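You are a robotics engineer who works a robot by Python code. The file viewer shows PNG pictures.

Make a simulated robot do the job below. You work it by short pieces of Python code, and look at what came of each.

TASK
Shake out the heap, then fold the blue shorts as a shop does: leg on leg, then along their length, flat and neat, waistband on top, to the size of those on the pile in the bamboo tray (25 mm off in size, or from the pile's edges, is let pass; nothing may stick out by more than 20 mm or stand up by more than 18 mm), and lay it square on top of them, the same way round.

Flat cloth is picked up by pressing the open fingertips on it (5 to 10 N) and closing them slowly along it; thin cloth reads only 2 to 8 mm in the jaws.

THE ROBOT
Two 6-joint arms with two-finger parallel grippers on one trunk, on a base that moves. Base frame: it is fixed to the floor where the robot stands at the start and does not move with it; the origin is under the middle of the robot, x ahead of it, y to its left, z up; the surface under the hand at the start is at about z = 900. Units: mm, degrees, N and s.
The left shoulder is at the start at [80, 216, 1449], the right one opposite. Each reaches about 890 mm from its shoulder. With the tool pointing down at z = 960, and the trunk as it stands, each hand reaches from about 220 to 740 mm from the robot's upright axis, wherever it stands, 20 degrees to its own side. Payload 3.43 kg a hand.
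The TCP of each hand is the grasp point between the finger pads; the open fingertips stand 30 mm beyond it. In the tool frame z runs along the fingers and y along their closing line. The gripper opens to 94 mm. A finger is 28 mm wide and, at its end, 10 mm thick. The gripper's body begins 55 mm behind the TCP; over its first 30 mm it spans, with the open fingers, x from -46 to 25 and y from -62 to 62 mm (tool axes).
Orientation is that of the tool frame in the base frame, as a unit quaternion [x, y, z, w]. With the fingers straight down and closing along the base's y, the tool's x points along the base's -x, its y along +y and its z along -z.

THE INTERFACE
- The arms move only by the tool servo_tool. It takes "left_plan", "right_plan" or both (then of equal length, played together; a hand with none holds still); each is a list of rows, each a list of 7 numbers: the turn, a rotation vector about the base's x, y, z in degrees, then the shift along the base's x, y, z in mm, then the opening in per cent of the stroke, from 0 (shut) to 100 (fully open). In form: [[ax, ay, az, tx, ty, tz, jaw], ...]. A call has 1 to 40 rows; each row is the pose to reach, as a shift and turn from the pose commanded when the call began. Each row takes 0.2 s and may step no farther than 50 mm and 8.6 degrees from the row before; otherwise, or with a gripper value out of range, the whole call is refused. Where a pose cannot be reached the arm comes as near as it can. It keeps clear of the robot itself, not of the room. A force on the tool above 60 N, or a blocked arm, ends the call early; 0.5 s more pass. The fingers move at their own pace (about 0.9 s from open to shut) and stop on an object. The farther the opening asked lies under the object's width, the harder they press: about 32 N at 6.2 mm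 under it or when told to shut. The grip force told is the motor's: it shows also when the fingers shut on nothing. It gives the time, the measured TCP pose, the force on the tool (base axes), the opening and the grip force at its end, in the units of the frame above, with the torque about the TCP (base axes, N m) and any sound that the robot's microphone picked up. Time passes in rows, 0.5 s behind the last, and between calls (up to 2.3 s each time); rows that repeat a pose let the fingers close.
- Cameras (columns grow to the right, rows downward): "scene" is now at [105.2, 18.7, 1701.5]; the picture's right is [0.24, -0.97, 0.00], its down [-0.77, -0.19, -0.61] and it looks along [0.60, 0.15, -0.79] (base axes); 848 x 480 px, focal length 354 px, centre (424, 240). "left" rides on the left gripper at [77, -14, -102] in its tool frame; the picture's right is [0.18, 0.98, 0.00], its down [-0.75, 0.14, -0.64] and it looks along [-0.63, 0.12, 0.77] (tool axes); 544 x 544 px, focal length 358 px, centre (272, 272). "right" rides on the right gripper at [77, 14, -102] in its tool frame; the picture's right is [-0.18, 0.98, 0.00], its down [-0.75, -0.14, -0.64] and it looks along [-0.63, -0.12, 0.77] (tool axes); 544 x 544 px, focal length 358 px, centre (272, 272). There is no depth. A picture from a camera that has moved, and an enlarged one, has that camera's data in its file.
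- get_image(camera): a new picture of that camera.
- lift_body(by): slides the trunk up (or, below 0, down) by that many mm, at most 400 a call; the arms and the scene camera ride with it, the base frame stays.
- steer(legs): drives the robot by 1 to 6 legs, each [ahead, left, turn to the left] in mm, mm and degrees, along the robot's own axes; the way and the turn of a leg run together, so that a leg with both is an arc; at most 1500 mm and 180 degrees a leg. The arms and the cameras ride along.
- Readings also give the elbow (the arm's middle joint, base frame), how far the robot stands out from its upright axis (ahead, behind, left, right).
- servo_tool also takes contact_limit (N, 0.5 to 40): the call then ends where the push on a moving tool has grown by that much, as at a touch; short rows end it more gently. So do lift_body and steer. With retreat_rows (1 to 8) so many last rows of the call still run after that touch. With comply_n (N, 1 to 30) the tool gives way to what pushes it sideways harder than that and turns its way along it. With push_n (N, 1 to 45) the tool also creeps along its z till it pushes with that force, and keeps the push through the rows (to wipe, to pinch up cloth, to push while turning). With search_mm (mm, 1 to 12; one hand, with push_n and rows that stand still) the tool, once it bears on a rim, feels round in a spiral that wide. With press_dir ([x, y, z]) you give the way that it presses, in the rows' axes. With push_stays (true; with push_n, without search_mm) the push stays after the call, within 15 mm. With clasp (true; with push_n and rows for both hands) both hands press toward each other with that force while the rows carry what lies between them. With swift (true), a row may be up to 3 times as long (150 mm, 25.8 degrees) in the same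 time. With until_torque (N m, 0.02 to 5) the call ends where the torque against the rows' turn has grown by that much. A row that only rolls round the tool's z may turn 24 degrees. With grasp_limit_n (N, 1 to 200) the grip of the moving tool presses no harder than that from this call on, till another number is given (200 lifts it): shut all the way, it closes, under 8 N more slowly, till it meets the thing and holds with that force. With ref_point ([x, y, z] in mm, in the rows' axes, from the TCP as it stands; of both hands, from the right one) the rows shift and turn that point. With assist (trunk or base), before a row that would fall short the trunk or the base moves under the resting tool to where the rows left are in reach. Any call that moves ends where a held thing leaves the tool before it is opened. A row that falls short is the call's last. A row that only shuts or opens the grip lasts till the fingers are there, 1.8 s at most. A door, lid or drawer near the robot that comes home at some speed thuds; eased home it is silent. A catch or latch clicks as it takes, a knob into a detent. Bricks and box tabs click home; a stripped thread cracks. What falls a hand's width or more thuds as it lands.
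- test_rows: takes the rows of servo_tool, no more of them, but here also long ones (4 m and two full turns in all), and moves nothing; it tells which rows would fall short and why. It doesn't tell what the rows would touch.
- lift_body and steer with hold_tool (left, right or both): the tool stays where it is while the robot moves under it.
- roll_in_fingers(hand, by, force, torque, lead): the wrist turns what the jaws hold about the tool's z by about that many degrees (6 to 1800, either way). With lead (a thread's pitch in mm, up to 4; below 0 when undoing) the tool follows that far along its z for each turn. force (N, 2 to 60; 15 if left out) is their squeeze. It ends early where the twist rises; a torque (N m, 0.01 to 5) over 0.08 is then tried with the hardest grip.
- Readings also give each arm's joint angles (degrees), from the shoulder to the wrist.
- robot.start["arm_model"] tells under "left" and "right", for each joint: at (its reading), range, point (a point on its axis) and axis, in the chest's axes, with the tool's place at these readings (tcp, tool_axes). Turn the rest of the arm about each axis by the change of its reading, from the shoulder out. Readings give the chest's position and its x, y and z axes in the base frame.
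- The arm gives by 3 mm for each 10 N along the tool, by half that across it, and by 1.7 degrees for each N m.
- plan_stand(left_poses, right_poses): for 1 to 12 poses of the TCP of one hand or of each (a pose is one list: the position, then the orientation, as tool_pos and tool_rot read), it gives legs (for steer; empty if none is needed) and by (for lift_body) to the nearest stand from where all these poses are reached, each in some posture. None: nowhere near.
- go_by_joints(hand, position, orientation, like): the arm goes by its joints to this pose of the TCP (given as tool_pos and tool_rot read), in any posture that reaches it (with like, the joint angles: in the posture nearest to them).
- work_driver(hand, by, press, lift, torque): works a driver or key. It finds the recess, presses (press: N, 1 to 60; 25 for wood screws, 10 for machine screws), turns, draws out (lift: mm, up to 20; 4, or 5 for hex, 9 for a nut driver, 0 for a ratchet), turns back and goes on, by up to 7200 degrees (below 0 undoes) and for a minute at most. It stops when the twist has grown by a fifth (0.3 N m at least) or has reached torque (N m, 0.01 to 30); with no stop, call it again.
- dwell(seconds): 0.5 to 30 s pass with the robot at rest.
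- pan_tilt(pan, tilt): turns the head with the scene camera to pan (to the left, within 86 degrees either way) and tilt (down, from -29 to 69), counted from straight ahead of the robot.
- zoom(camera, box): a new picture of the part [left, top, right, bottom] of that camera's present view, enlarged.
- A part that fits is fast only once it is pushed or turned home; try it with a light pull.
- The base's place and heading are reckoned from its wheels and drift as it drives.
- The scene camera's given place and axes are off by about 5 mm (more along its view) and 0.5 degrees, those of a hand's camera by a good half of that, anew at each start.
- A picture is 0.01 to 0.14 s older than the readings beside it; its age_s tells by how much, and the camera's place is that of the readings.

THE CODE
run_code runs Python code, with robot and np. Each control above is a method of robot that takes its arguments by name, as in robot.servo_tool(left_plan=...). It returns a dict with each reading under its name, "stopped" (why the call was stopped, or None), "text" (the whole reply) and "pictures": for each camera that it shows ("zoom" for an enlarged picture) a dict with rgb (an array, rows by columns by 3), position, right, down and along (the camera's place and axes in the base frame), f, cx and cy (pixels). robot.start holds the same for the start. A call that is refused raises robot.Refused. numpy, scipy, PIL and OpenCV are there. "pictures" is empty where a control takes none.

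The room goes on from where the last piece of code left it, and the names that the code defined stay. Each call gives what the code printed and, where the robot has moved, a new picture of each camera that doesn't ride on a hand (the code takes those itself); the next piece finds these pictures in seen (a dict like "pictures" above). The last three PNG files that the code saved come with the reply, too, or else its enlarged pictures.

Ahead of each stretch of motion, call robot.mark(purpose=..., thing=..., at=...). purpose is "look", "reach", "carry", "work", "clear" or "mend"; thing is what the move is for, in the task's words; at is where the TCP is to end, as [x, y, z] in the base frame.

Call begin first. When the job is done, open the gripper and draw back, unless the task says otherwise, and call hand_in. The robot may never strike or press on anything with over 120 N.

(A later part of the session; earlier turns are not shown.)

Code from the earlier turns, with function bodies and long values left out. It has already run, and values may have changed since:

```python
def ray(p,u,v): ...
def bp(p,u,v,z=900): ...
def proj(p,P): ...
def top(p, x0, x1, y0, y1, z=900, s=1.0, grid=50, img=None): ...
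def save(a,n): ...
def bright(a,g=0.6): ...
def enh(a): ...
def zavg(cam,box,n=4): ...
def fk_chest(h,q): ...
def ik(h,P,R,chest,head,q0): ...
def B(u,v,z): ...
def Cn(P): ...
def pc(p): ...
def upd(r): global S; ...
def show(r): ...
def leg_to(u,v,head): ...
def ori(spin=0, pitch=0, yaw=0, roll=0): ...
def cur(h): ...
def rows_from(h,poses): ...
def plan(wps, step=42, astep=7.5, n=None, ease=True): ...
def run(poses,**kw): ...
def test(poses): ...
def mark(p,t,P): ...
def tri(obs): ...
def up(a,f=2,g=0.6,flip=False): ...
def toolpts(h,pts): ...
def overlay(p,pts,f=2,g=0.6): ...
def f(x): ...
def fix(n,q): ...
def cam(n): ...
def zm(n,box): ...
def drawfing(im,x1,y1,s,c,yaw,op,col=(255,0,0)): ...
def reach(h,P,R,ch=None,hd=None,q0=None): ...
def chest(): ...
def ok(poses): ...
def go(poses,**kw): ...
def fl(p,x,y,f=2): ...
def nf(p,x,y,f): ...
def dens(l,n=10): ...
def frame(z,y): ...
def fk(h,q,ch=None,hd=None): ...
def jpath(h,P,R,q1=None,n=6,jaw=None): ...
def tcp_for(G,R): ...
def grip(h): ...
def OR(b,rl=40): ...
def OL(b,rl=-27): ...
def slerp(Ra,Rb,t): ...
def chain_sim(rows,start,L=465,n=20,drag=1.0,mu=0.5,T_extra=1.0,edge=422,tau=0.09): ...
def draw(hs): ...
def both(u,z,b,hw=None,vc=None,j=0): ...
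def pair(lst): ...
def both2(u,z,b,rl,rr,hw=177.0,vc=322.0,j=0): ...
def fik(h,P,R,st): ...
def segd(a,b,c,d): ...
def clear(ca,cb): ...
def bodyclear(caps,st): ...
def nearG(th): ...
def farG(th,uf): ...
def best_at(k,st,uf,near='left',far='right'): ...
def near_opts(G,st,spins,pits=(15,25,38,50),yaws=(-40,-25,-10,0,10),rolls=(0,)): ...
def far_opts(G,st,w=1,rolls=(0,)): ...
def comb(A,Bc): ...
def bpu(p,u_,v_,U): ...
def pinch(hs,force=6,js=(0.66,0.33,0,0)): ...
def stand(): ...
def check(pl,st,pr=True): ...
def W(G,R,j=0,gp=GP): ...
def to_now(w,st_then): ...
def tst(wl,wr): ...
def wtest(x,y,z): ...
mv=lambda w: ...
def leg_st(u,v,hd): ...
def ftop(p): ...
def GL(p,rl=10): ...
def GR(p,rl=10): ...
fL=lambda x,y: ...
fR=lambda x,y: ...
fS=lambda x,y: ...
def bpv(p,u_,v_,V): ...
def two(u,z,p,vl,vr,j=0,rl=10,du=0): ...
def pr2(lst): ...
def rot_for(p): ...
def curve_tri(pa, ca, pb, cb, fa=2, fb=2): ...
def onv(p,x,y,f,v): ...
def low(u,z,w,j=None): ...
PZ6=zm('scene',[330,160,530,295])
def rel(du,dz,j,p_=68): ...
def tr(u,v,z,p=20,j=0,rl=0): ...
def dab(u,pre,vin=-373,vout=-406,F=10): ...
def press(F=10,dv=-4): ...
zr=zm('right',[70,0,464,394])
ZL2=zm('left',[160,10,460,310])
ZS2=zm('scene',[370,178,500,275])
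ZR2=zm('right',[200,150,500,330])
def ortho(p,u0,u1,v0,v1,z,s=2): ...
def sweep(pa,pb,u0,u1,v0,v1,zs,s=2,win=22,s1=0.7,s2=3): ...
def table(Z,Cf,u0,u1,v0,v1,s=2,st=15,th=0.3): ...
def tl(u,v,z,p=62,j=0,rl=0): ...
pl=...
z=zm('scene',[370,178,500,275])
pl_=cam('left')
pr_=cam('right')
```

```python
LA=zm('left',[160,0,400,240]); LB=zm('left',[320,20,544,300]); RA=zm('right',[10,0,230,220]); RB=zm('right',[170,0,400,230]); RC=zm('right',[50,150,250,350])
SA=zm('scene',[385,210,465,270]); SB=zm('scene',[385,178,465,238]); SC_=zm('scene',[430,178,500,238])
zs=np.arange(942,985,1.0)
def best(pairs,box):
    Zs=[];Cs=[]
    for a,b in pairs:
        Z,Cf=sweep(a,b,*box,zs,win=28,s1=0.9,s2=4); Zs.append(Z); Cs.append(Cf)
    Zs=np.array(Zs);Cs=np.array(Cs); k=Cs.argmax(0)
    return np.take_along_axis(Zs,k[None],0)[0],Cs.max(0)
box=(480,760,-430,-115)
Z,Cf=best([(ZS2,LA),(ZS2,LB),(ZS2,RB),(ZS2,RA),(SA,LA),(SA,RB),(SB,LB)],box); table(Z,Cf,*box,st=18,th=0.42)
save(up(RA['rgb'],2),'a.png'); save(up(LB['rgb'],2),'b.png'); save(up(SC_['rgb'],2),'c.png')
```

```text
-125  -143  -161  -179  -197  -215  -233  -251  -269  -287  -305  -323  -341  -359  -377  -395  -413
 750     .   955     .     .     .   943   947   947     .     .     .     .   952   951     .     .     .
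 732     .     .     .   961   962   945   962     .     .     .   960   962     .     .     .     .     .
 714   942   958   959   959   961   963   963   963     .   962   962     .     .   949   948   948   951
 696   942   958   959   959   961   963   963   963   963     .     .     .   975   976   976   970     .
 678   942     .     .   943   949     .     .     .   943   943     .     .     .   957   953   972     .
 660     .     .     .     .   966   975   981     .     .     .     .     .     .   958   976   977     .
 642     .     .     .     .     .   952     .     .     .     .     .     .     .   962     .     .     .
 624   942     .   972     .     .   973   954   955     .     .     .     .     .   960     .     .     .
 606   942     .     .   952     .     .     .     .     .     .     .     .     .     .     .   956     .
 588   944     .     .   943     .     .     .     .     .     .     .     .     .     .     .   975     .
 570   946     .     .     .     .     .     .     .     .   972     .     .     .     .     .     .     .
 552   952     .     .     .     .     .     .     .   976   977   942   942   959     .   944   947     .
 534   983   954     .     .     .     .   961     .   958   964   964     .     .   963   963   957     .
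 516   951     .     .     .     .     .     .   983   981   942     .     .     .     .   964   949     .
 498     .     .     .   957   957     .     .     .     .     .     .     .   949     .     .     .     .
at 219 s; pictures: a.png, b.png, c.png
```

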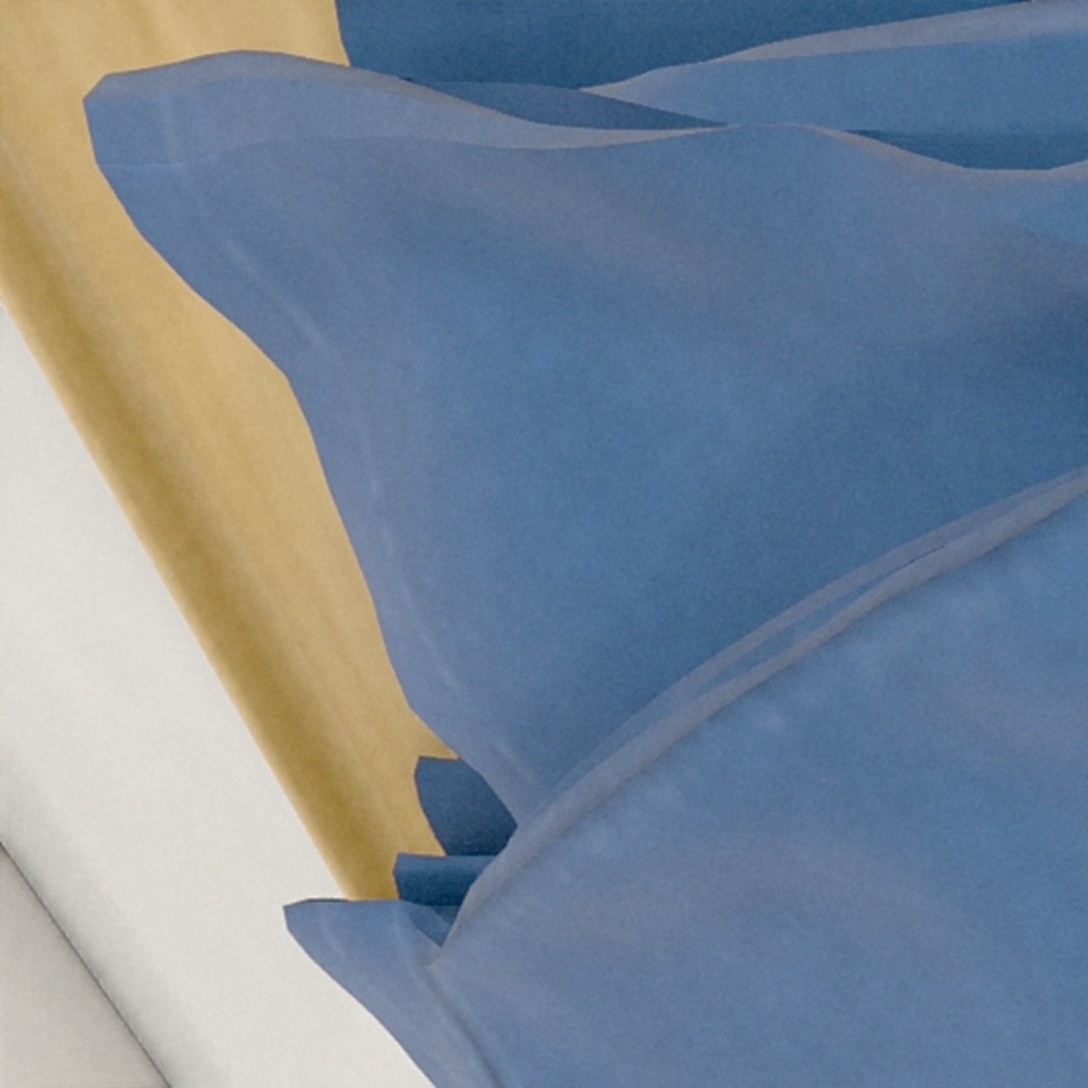

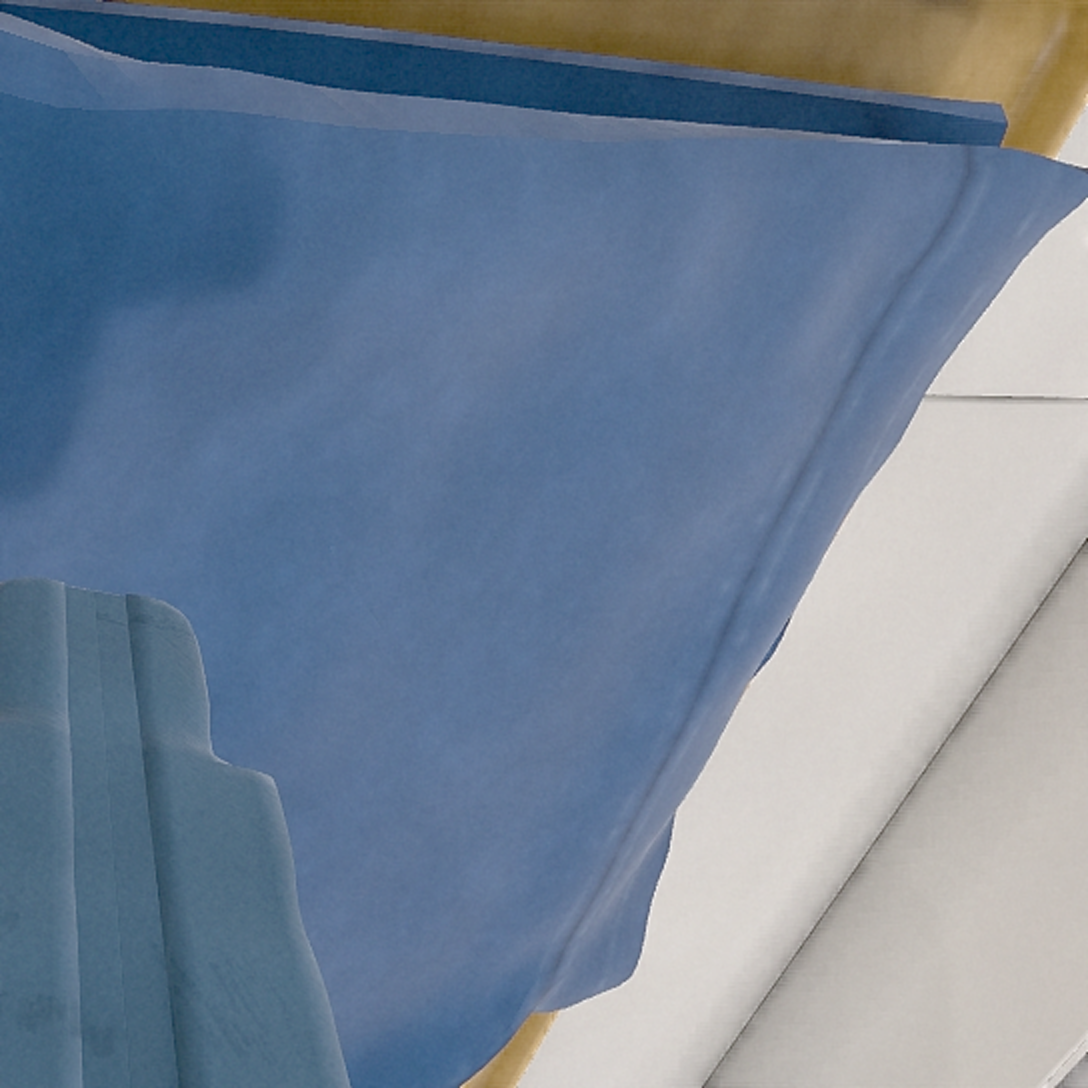

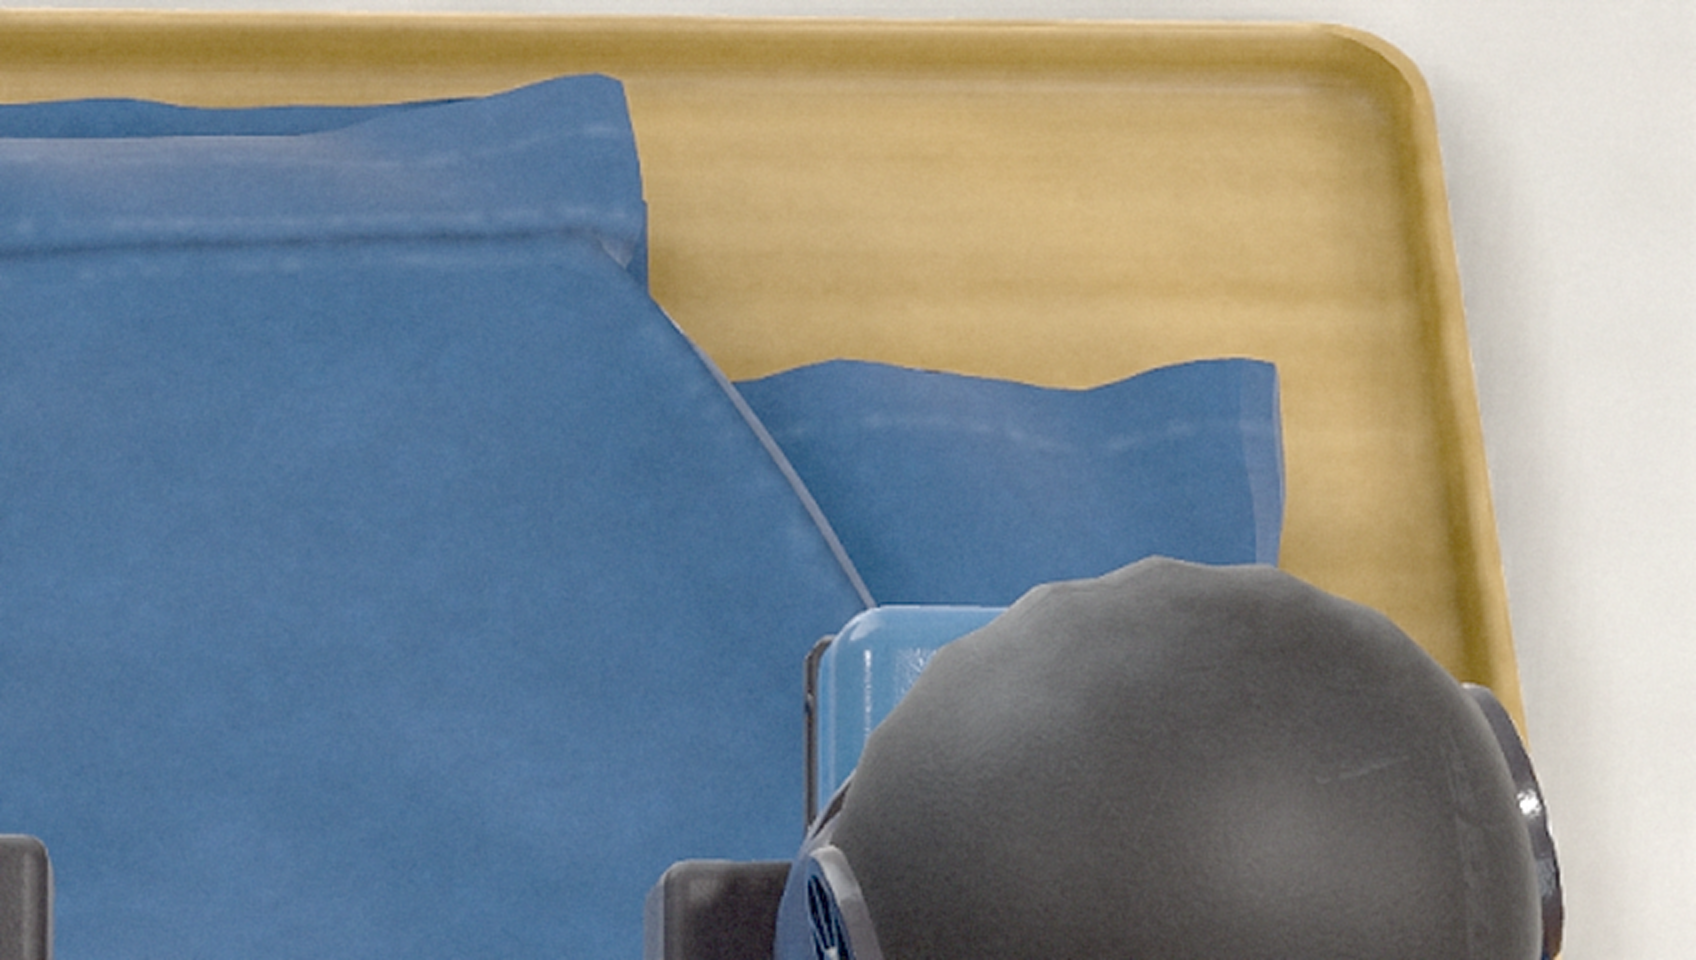

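```python
for nm,a,b in [('hem corner',(1276,363),(83,100)),('hem facet',(1235,358),(98,165)),('hem dip',(1085,390),(288,378)),('hem bump',(840,360),(410,705)),('rim R',(622,82),(284,907)),('seam R',(597,240),(430,965))]:
    print(nm,tri([nf(SC_,*a,2),nf(RA,*b,2)]))
print('top flap edge'); curve_tri(ZS2,[(1060,222),(1120,310),(1190,428),(1235,515),(1280,605),(1315,690),(1338,750),(1350,820)],pr_,[(965-816,288),(1000-816,258),(1050-816,218),(1100-816,183),(1170-816,143),(1240-816,112),(1290-816,90),(1340-816,70),(1372-816,53)],2,1.5)
print('left edge top'); curve_tri(ZS2,[(330,250),(322,400),(315,520),(308,620),(298,700)],pl_,[(775,88),(640,86),(540,80),(440,72),(390,55),(340,25),(320,0)],2,1.5)
print('seam mid'); curve_tri(ZS2,[(400,158),(500,162),(600,158),(700,154),(800,150),(900,146)],LB,[(968,150),(955,210),(900,290),(850,385),(790,500),(740,600),(690,720),(630,840),(560,960)],2,2)
```

```text
hem corner (array([ 682. , -424.5,  961.3]), [array([-0.3,  0.2]), array([-0.9, -0.9])])
hem facet (array([ 682. , -417.9,  963.2]), [array([ 1.5, -0.7]), array([2.2, 1.7])])
hem dip (array([ 682.5, -392.8,  953.3]), [array([-0.8,  0.7]), array([-1.7, -1.2])])
hem bump (array([ 685.7, -350.4,  957.4]), [array([-0.5,  0.7]), array([-1.2, -0.6])])
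rim R (array([ 746.9, -314.9,  961.4]), [array([-1.2,  1.3]), array([-2.2, -0.9])])
seam R (array([ 707.3, -308.8,  963.6]), [array([-1.1,  1.4]), array([-2.1, -0.7])])
top flap edge
(1060, 222) [ 666.8 -325.7  980.2] 0.3 (151, 286)
(1120, 310) [ 636.1 -340.1  980.1] 0.3 (179, 262)
(1190, 428) [ 600.9 -356.7  974.5] 0.3 (230, 221)
(1235, 515) [ 576.4 -367.1  969.7] 0.4 (276, 188)
(1280, 605) [ 549.5 -376.7  967.8] 0.2 (332, 155)
(1315, 690) [ 525.3 -383.7  965.5] 0.4 (395, 125)
(1338, 750) [ 508.4 -388.1  963.9] 0.3 (448, 102)
(1350, 820) [ 493.7 -390.9  954.8] 0.1 (512, 75)
left edge top
(330, 250) [ 691.1 -122.9  939.4] 0.2 (706, 87)
(322, 400) [ 631.7 -125.4  946.5] 0.3 (627, 85)
(315, 520) [ 589.2 -126.8  949.3] 0.6 (551, 81)
(308, 620) [ 555.8 -127.6  951.1] 0.2 (475, 75)
(298, 700) [ 532.1 -126.6  949.6] 0.4 (409, 61)
seam mid
(400, 158) [ 709.4 -143.2  957.9] 0.2 (888, 313)
(500, 162) [ 705.5 -171.8  960.6] 0.3 (801, 478)
(600, 158) [ 706.5 -199.8  961.3] 0.3 (733, 616)
(700, 154) [ 704.4 -228.   965.4] 0.4 (676, 748)
(800, 150) [ 705.4 -256.   965.9] 0.2 (620, 857)
(900, 146) [ 709.2 -284.1  963.4] 0.2 (570, 943)
at 219 s; pictures: none, as the robot has not moved
```

```python
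LC=zm('left',[330,220,450,340]); save(up(LC['rgb'],2),'a.png')
RD=zm('right',[90,50,310,270]); save(up(RD['rgb'],2),'b.png')
print(LC['position'].round(),RD['position'].round())
```

```text
[ 436. -104. 1107.] [ 430. -420. 1108.]
at 219 s; pictures: a.png, b.png
```

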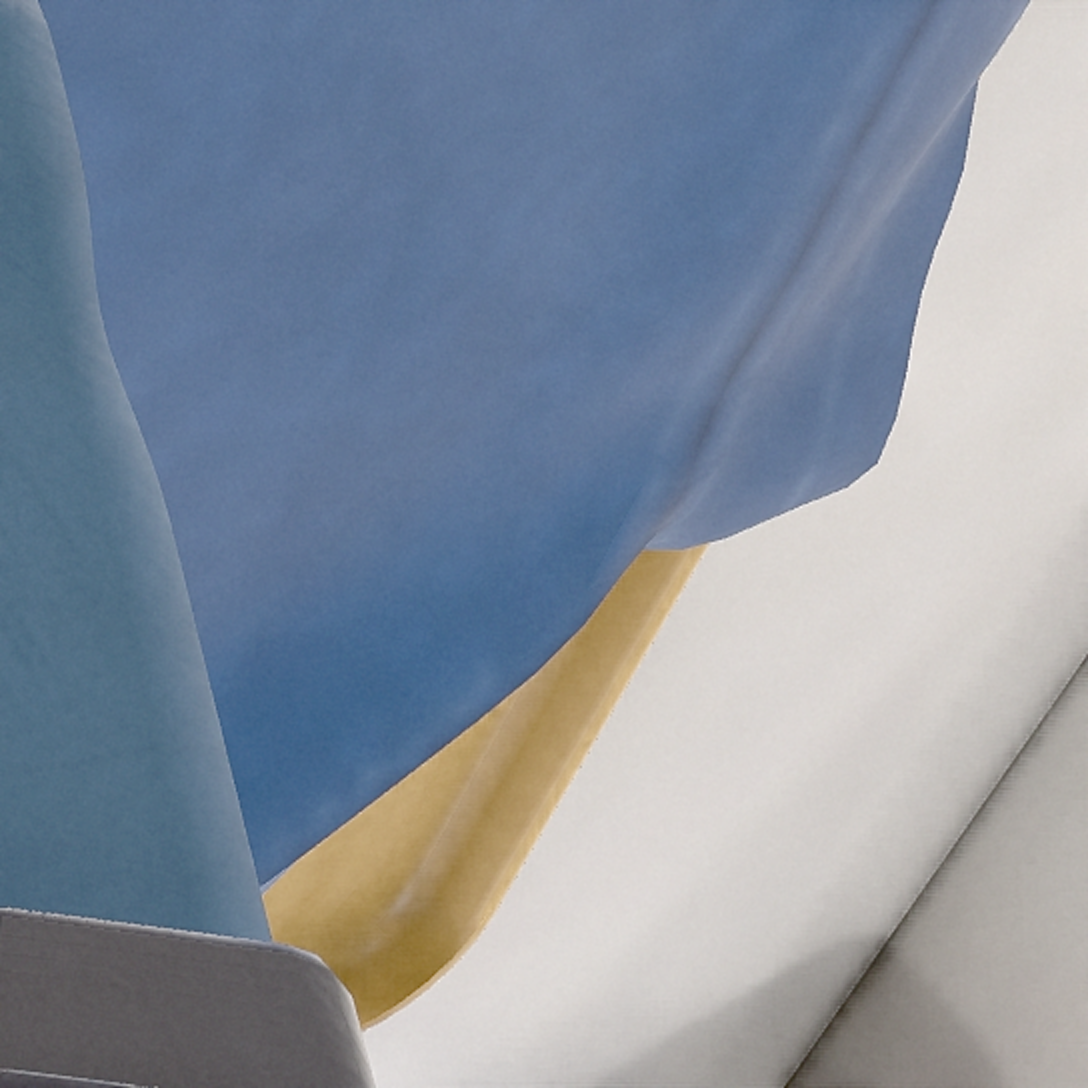

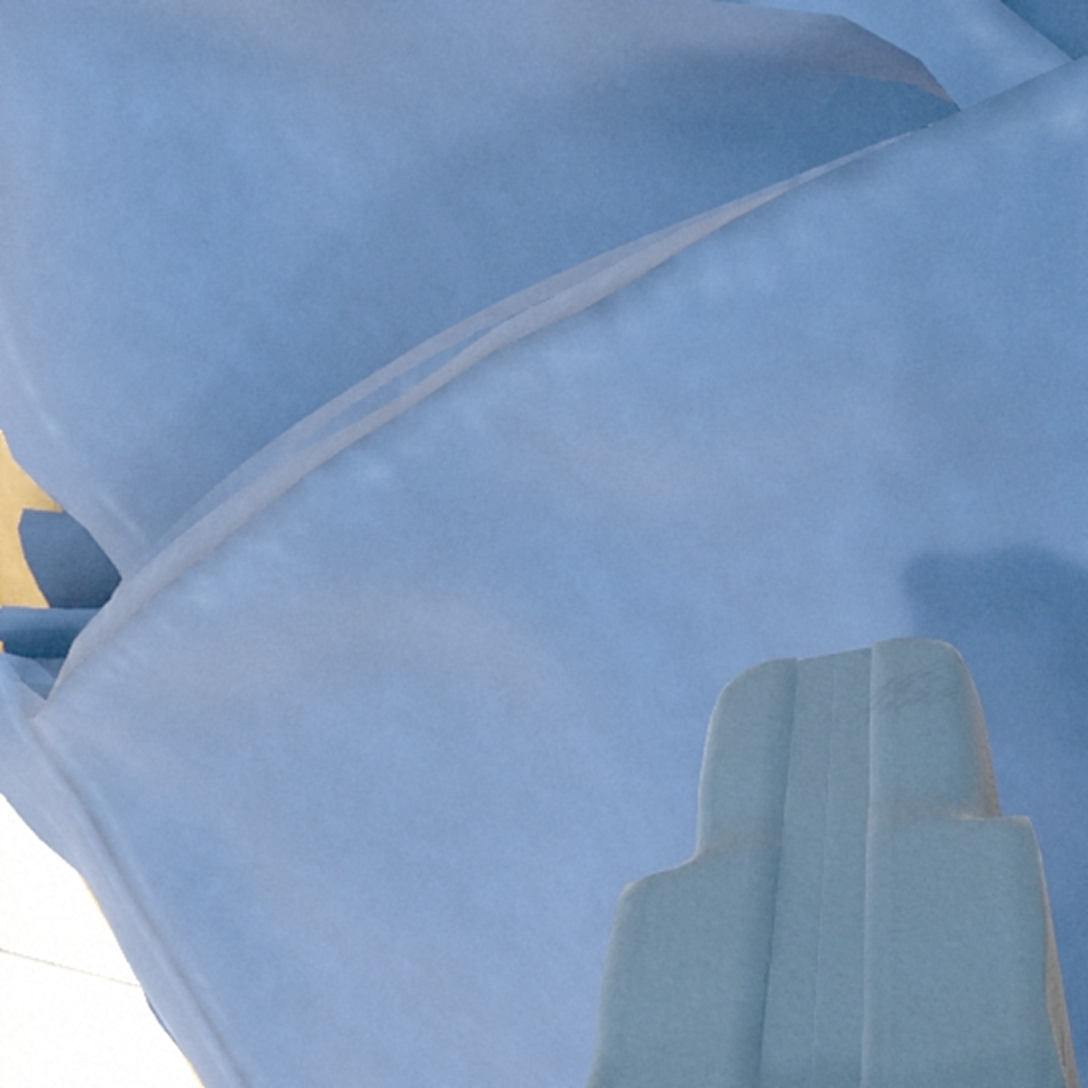

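```python
edge=[(35,718),(90,650),(150,595),(230,535),(320,465),(420,402),(500,350),(600,298),(700,238),(800,185),(900,140),(1000,95),(1085,58)]
print('L vs R'); curve_tri(LC,[(640,555),(585,625),(535,675),(440,750),(350,820),(265,885)],RD,edge)
print('L vs scene'); curve_tri(LC,[(585,625),(535,675),(440,750),(350,820),(265,885)],ZS2,[(988,148),(1020,178),(1060,225),(1115,310),(1188,428),(1235,515),(1280,605),(1315,690)])
print('scene vs R'); curve_tri(ZS2,[(1020,178),(1058,225),(1113,310),(1186,428),(1235,515),(1280,605),(1315,690)],RD,edge)
print(tri([nf(LC,878,463,2),nf(RA,284,907,2),nf(SC_,612,75,2)]))
```

```text
L vs R
(640, 555) [ 709.1 -307.6  962.8] 7.7 (35, 718)
(585, 625) [ 699.3 -311.4  967.2] 0.4 (35, 718)
(535, 675) [ 692.1 -315.   968.9] 0.5 (43, 708)
(440, 750) [ 680.5 -321.4  969.6] 0.8 (66, 679)
(350, 820) [ 669.6 -327.2  970.5] 0.2 (88, 653)
(265, 885) [ 659.1 -332.2  971.4] 0.3 (113, 629)
L vs scene
(585, 625) [ 700.6 -312.4  966.6] 0.3 (1003, 162)
(535, 675) [ 693.9 -316.4  967.9] 0.4 (1018, 176)
(440, 750) [ 682.3 -322.9  968.8] 0.5 (1044, 206)
(350, 820) [ 671.  -328.5  969.7] 0.3 (1067, 235)
(265, 885) [ 659.8 -332.8  971. ] 0.3 (1085, 264)
scene vs R
(1020, 178) [ 688.4 -316.1  973.2] 2.5 (35, 718)
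(1058, 225) [ 669.2 -325.6  976.1] 0.3 (65, 681)
(1113, 310) [ 643.7 -339.5  970.9] 0.2 (163, 585)
(1186, 428) [ 604.7 -356.5  969.8] 0.4 (320, 465)
(1235, 515) [ 576.5 -367.1  969.6] 0.2 (465, 373)
(1280, 605) [ 549.  -376.6  968.5] 0.3 (649, 269)
(1315, 690) [ 525.8 -383.8  964.6] 0.4 (859, 158)
(array([ 755.1, -312.2,  957.6]), [array([-11.8,   2.6]), array([-2.2, -0.9]), array([-5.4, -4.6])])
at 219 s; pictures: none, as the robot has not moved
```

```python
a=[tr(538,-355,992,25),tr(557,-362,972,21),tr(560,-362,954),tr(560,-362,947),tr(560,-362,947),tr(560,-362,947)]
mark('work','blue shorts',tr(668,-317,947)[0])
r=go({'right':a}); print(cur('right')[0]+29*cur('right')[1][:,2])
zr=zm('right',[100,50,464,394]); save(up(zr['rgb'],2),'a.png')
```

```text
stopped: None t 220.7
left C [ 500.2 -174.8 1027.3] F [-0.8 -2.2  2.1] w 0.0 g 25.0 q [-21.7, 11.1, 0.0, 104.5, -10.5, -87.4, -70.8]
right C [ 550.3 -362.6  976.5] F [ 0.3 -1.3  7.1] w 0.0 g 25.2 q [-11.3, 19.3, 0.0, 86.3, -4.2, -86.1, -78.9]
[ 560.22305938 -362.72442411  949.2468782 ]
at 221 s; pictures: scene, a.png
```

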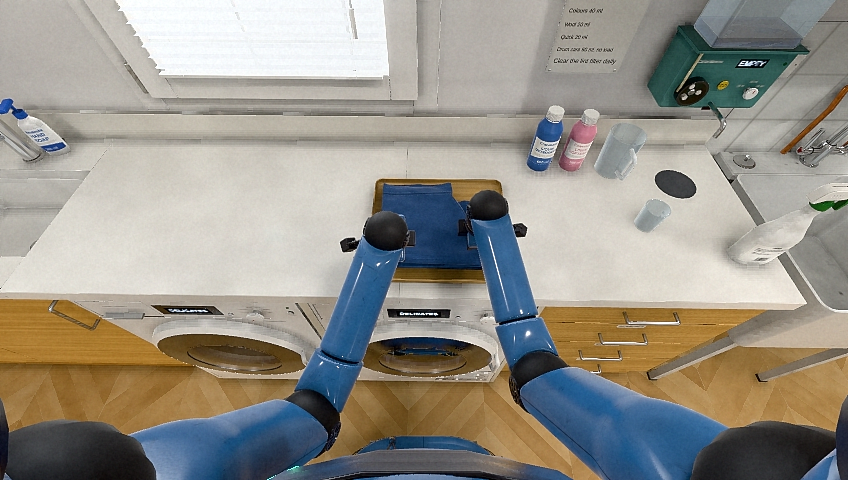

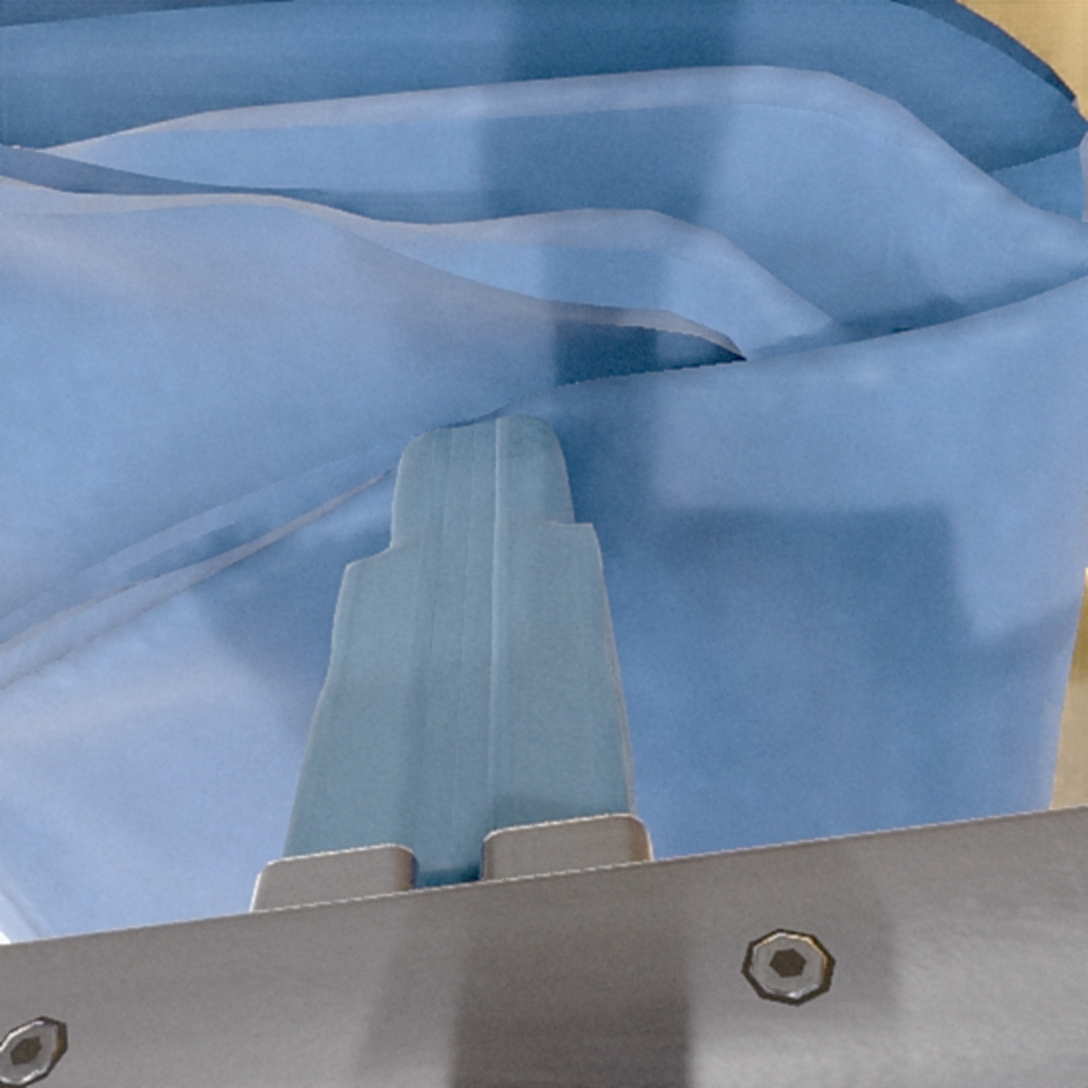

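```python
def pat(u,v,z=947.5): return [tr(u-3,v-1,976),tr(u,v,956),tr(u,v,z),tr(u,v,z),tr(u,v,z),tr(u,v,962)]
a=[tr(560,-362,964),tr(580,-355,986)]+pat(615,-343)+[tr(636,-334,987)]+pat(667,-319)+[tr(660,-325,992),tr(630,-340,1020,24)]
mark('work','blue shorts',a[-1][0])
r=go({'right':a})
LC=zm('left',[330,220,450,340]); RD=zm('right',[100,30,464,394]); z=zm('scene',[370,178,500,275])
save(up(LC['rgb'],2),'a.png'); save(up(RD['rgb'],2),'b.png'); save(up(z['rgb'],2),'c.png')
```

```text
stopped: None t 224.5
left C [ 498.9 -175.3 1028. ] F [-1.  -1.3  1.4] w 0.0 g 24.9 q [-21.7, 11.1, 0.0, 104.5, -10.5, -87.4, -70.8]
right C [ 616.1 -340.5 1045. ] F [-0.9 -1.   0.6] w 0.0 g 25.1 q [-12.5, 30.7, 0.0, 79.6, -5.4, -86.8, -78.1]
at 224 s; pictures: scene, a.png, b.png, c.png
```

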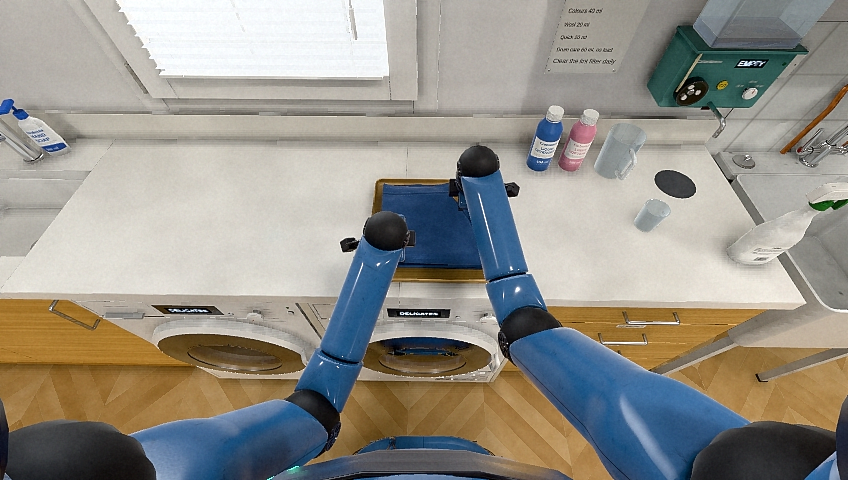

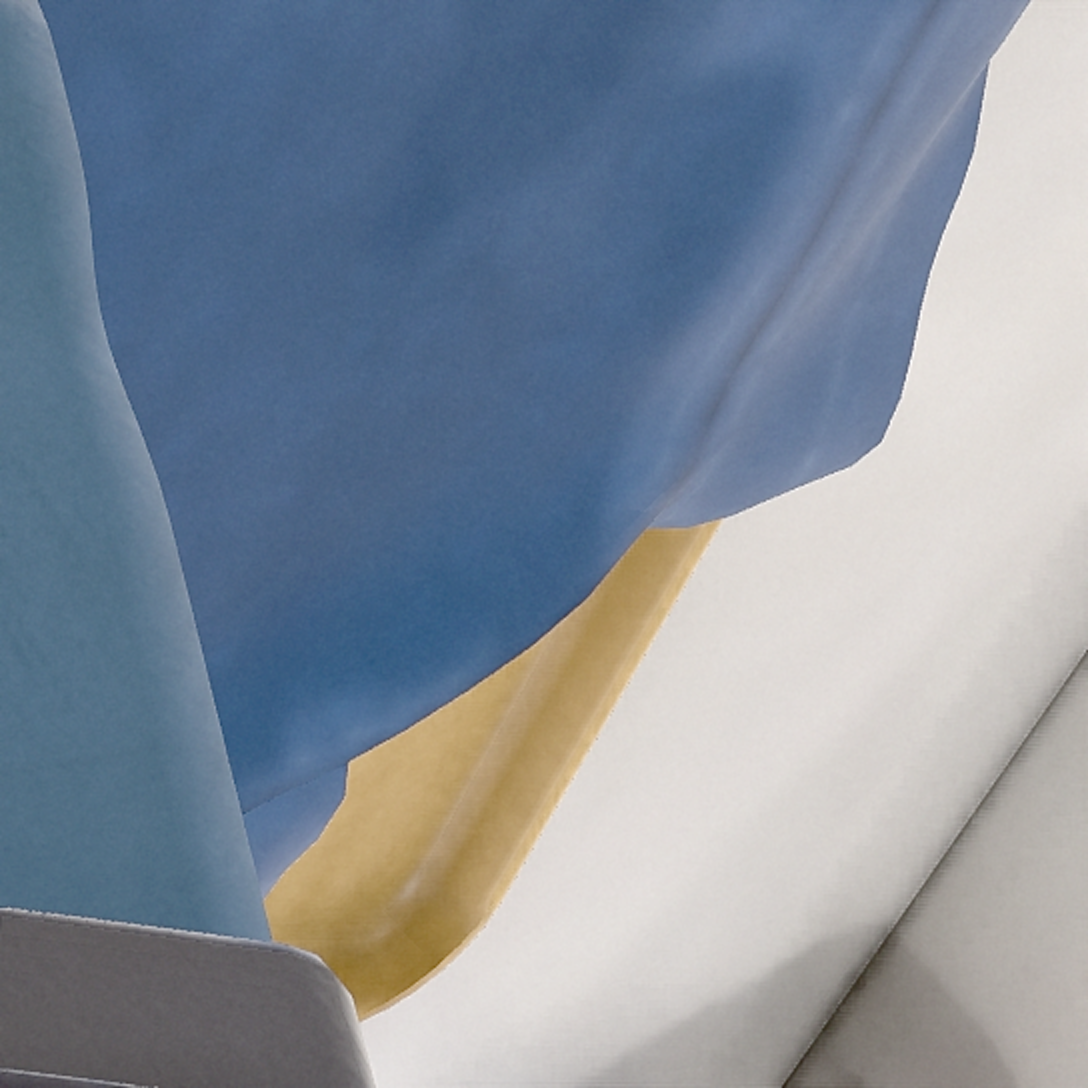

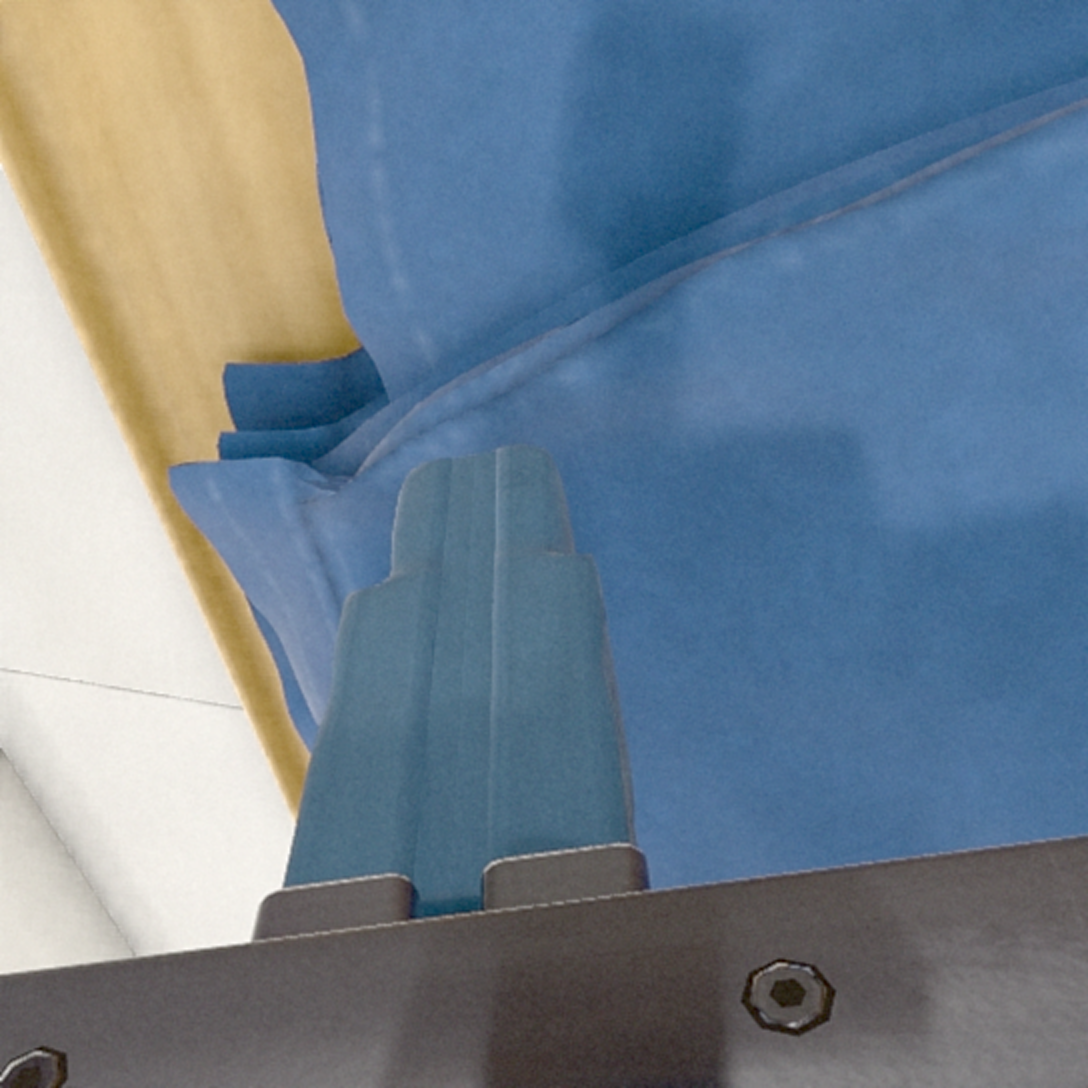

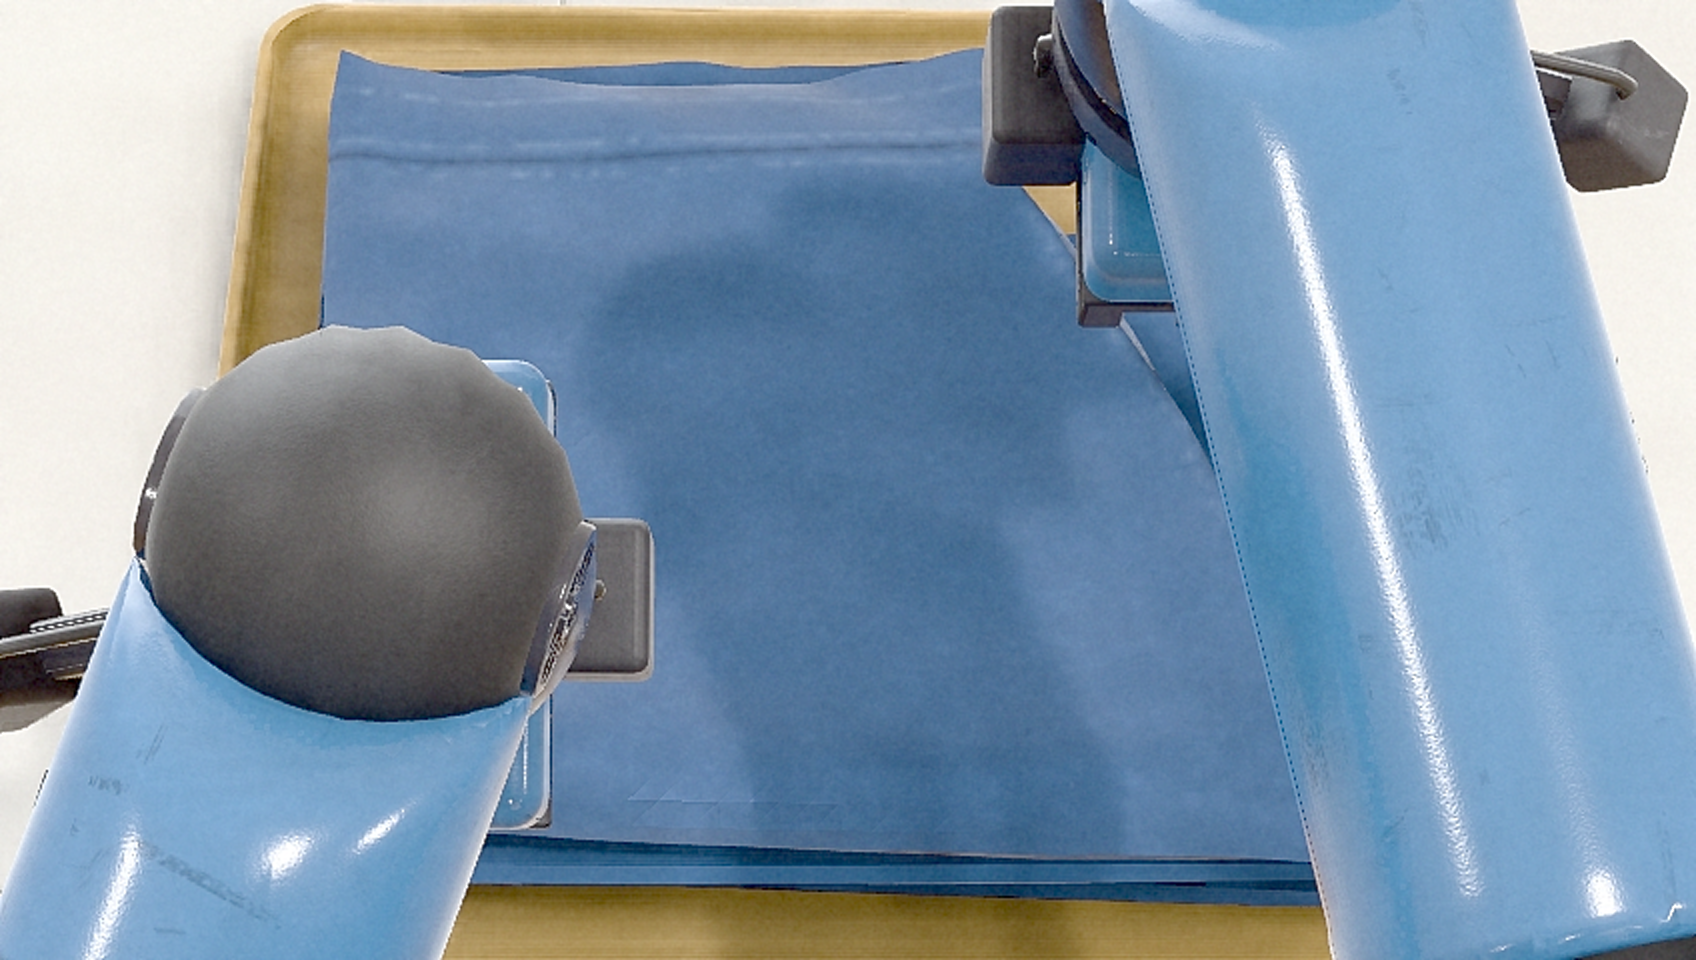

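```python
edge=[(310,495),(350,483),(385,455),(440,415),(520,378),(600,330),(700,270),(760,243),(840,213),(950,163),(1085,112)]
print('L vs R'); curve_tri(LC,[(585,600),(530,648),(440,708),(350,758),(250,810)],RD,edge)
pl=plan({'left':[tl(480,-150,1025,38,40),tl(400,-110,1040,50,100)],'right':[tr(520,-370,1045,36,40),tr(400,-385,1040,50,100)]},step=38,astep=7)
print(len(pl['left']),check(pl,stand(),False))
mark('clear','blue shorts',pl['right'][-1][0])
r=go(pl)
FS=zm('scene',[362,175,518,287]); save(up(FS['rgb'],2,0.6),'a.png')
pl_=cam('left'); pr_=cam('right')
save(np.hstack([up(pl_['rgb'],1.5),up(pr_['rgb'],1.5)]),'b.png')
a1=top(FS,440,820,-470,-80,z=953,s=2.0,img=bright(FS['rgb'])); a2=top(PZ6,440,820,-470,-80,z=925,s=2.0,img=bright(PZ6['rgb']))
save(np.hstack([a1,a2]),'c.png')
```

```text
L vs R
(585, 600) [ 702.7 -313.4  963.7] 0.5 (319, 492)
(530, 648) [ 694.2 -316.4  965.3] 0.5 (344, 485)
(440, 708) [ 684.  -322.2  965.1] 0.6 (377, 461)
(350, 758) [ 674.6 -327.7  963.9] 0.7 (413, 435)
(250, 810) [ 663.6 -333.1  962.5] 0.8 (459, 406)
7 [13. 96. 43.]
stopped: None t 226.5
left C [ 379.1 -110.1 1058.3] F [-1.5 -1.8  1.9] w 93.7 g 0.0 q [-23.0, -18.9, 0.0, 133.1, -18.7, -67.9, -67.6]
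right C [ 379.5 -384.2 1058.2] F [-1.5 -1.6  1.2] w 93.7 g 0.0 q [-19.1, -20.1, 0.0, 134.0, -15.9, -66.4, -70.7]
at 226 s; pictures: scene, a.png, b.png, c.png
```

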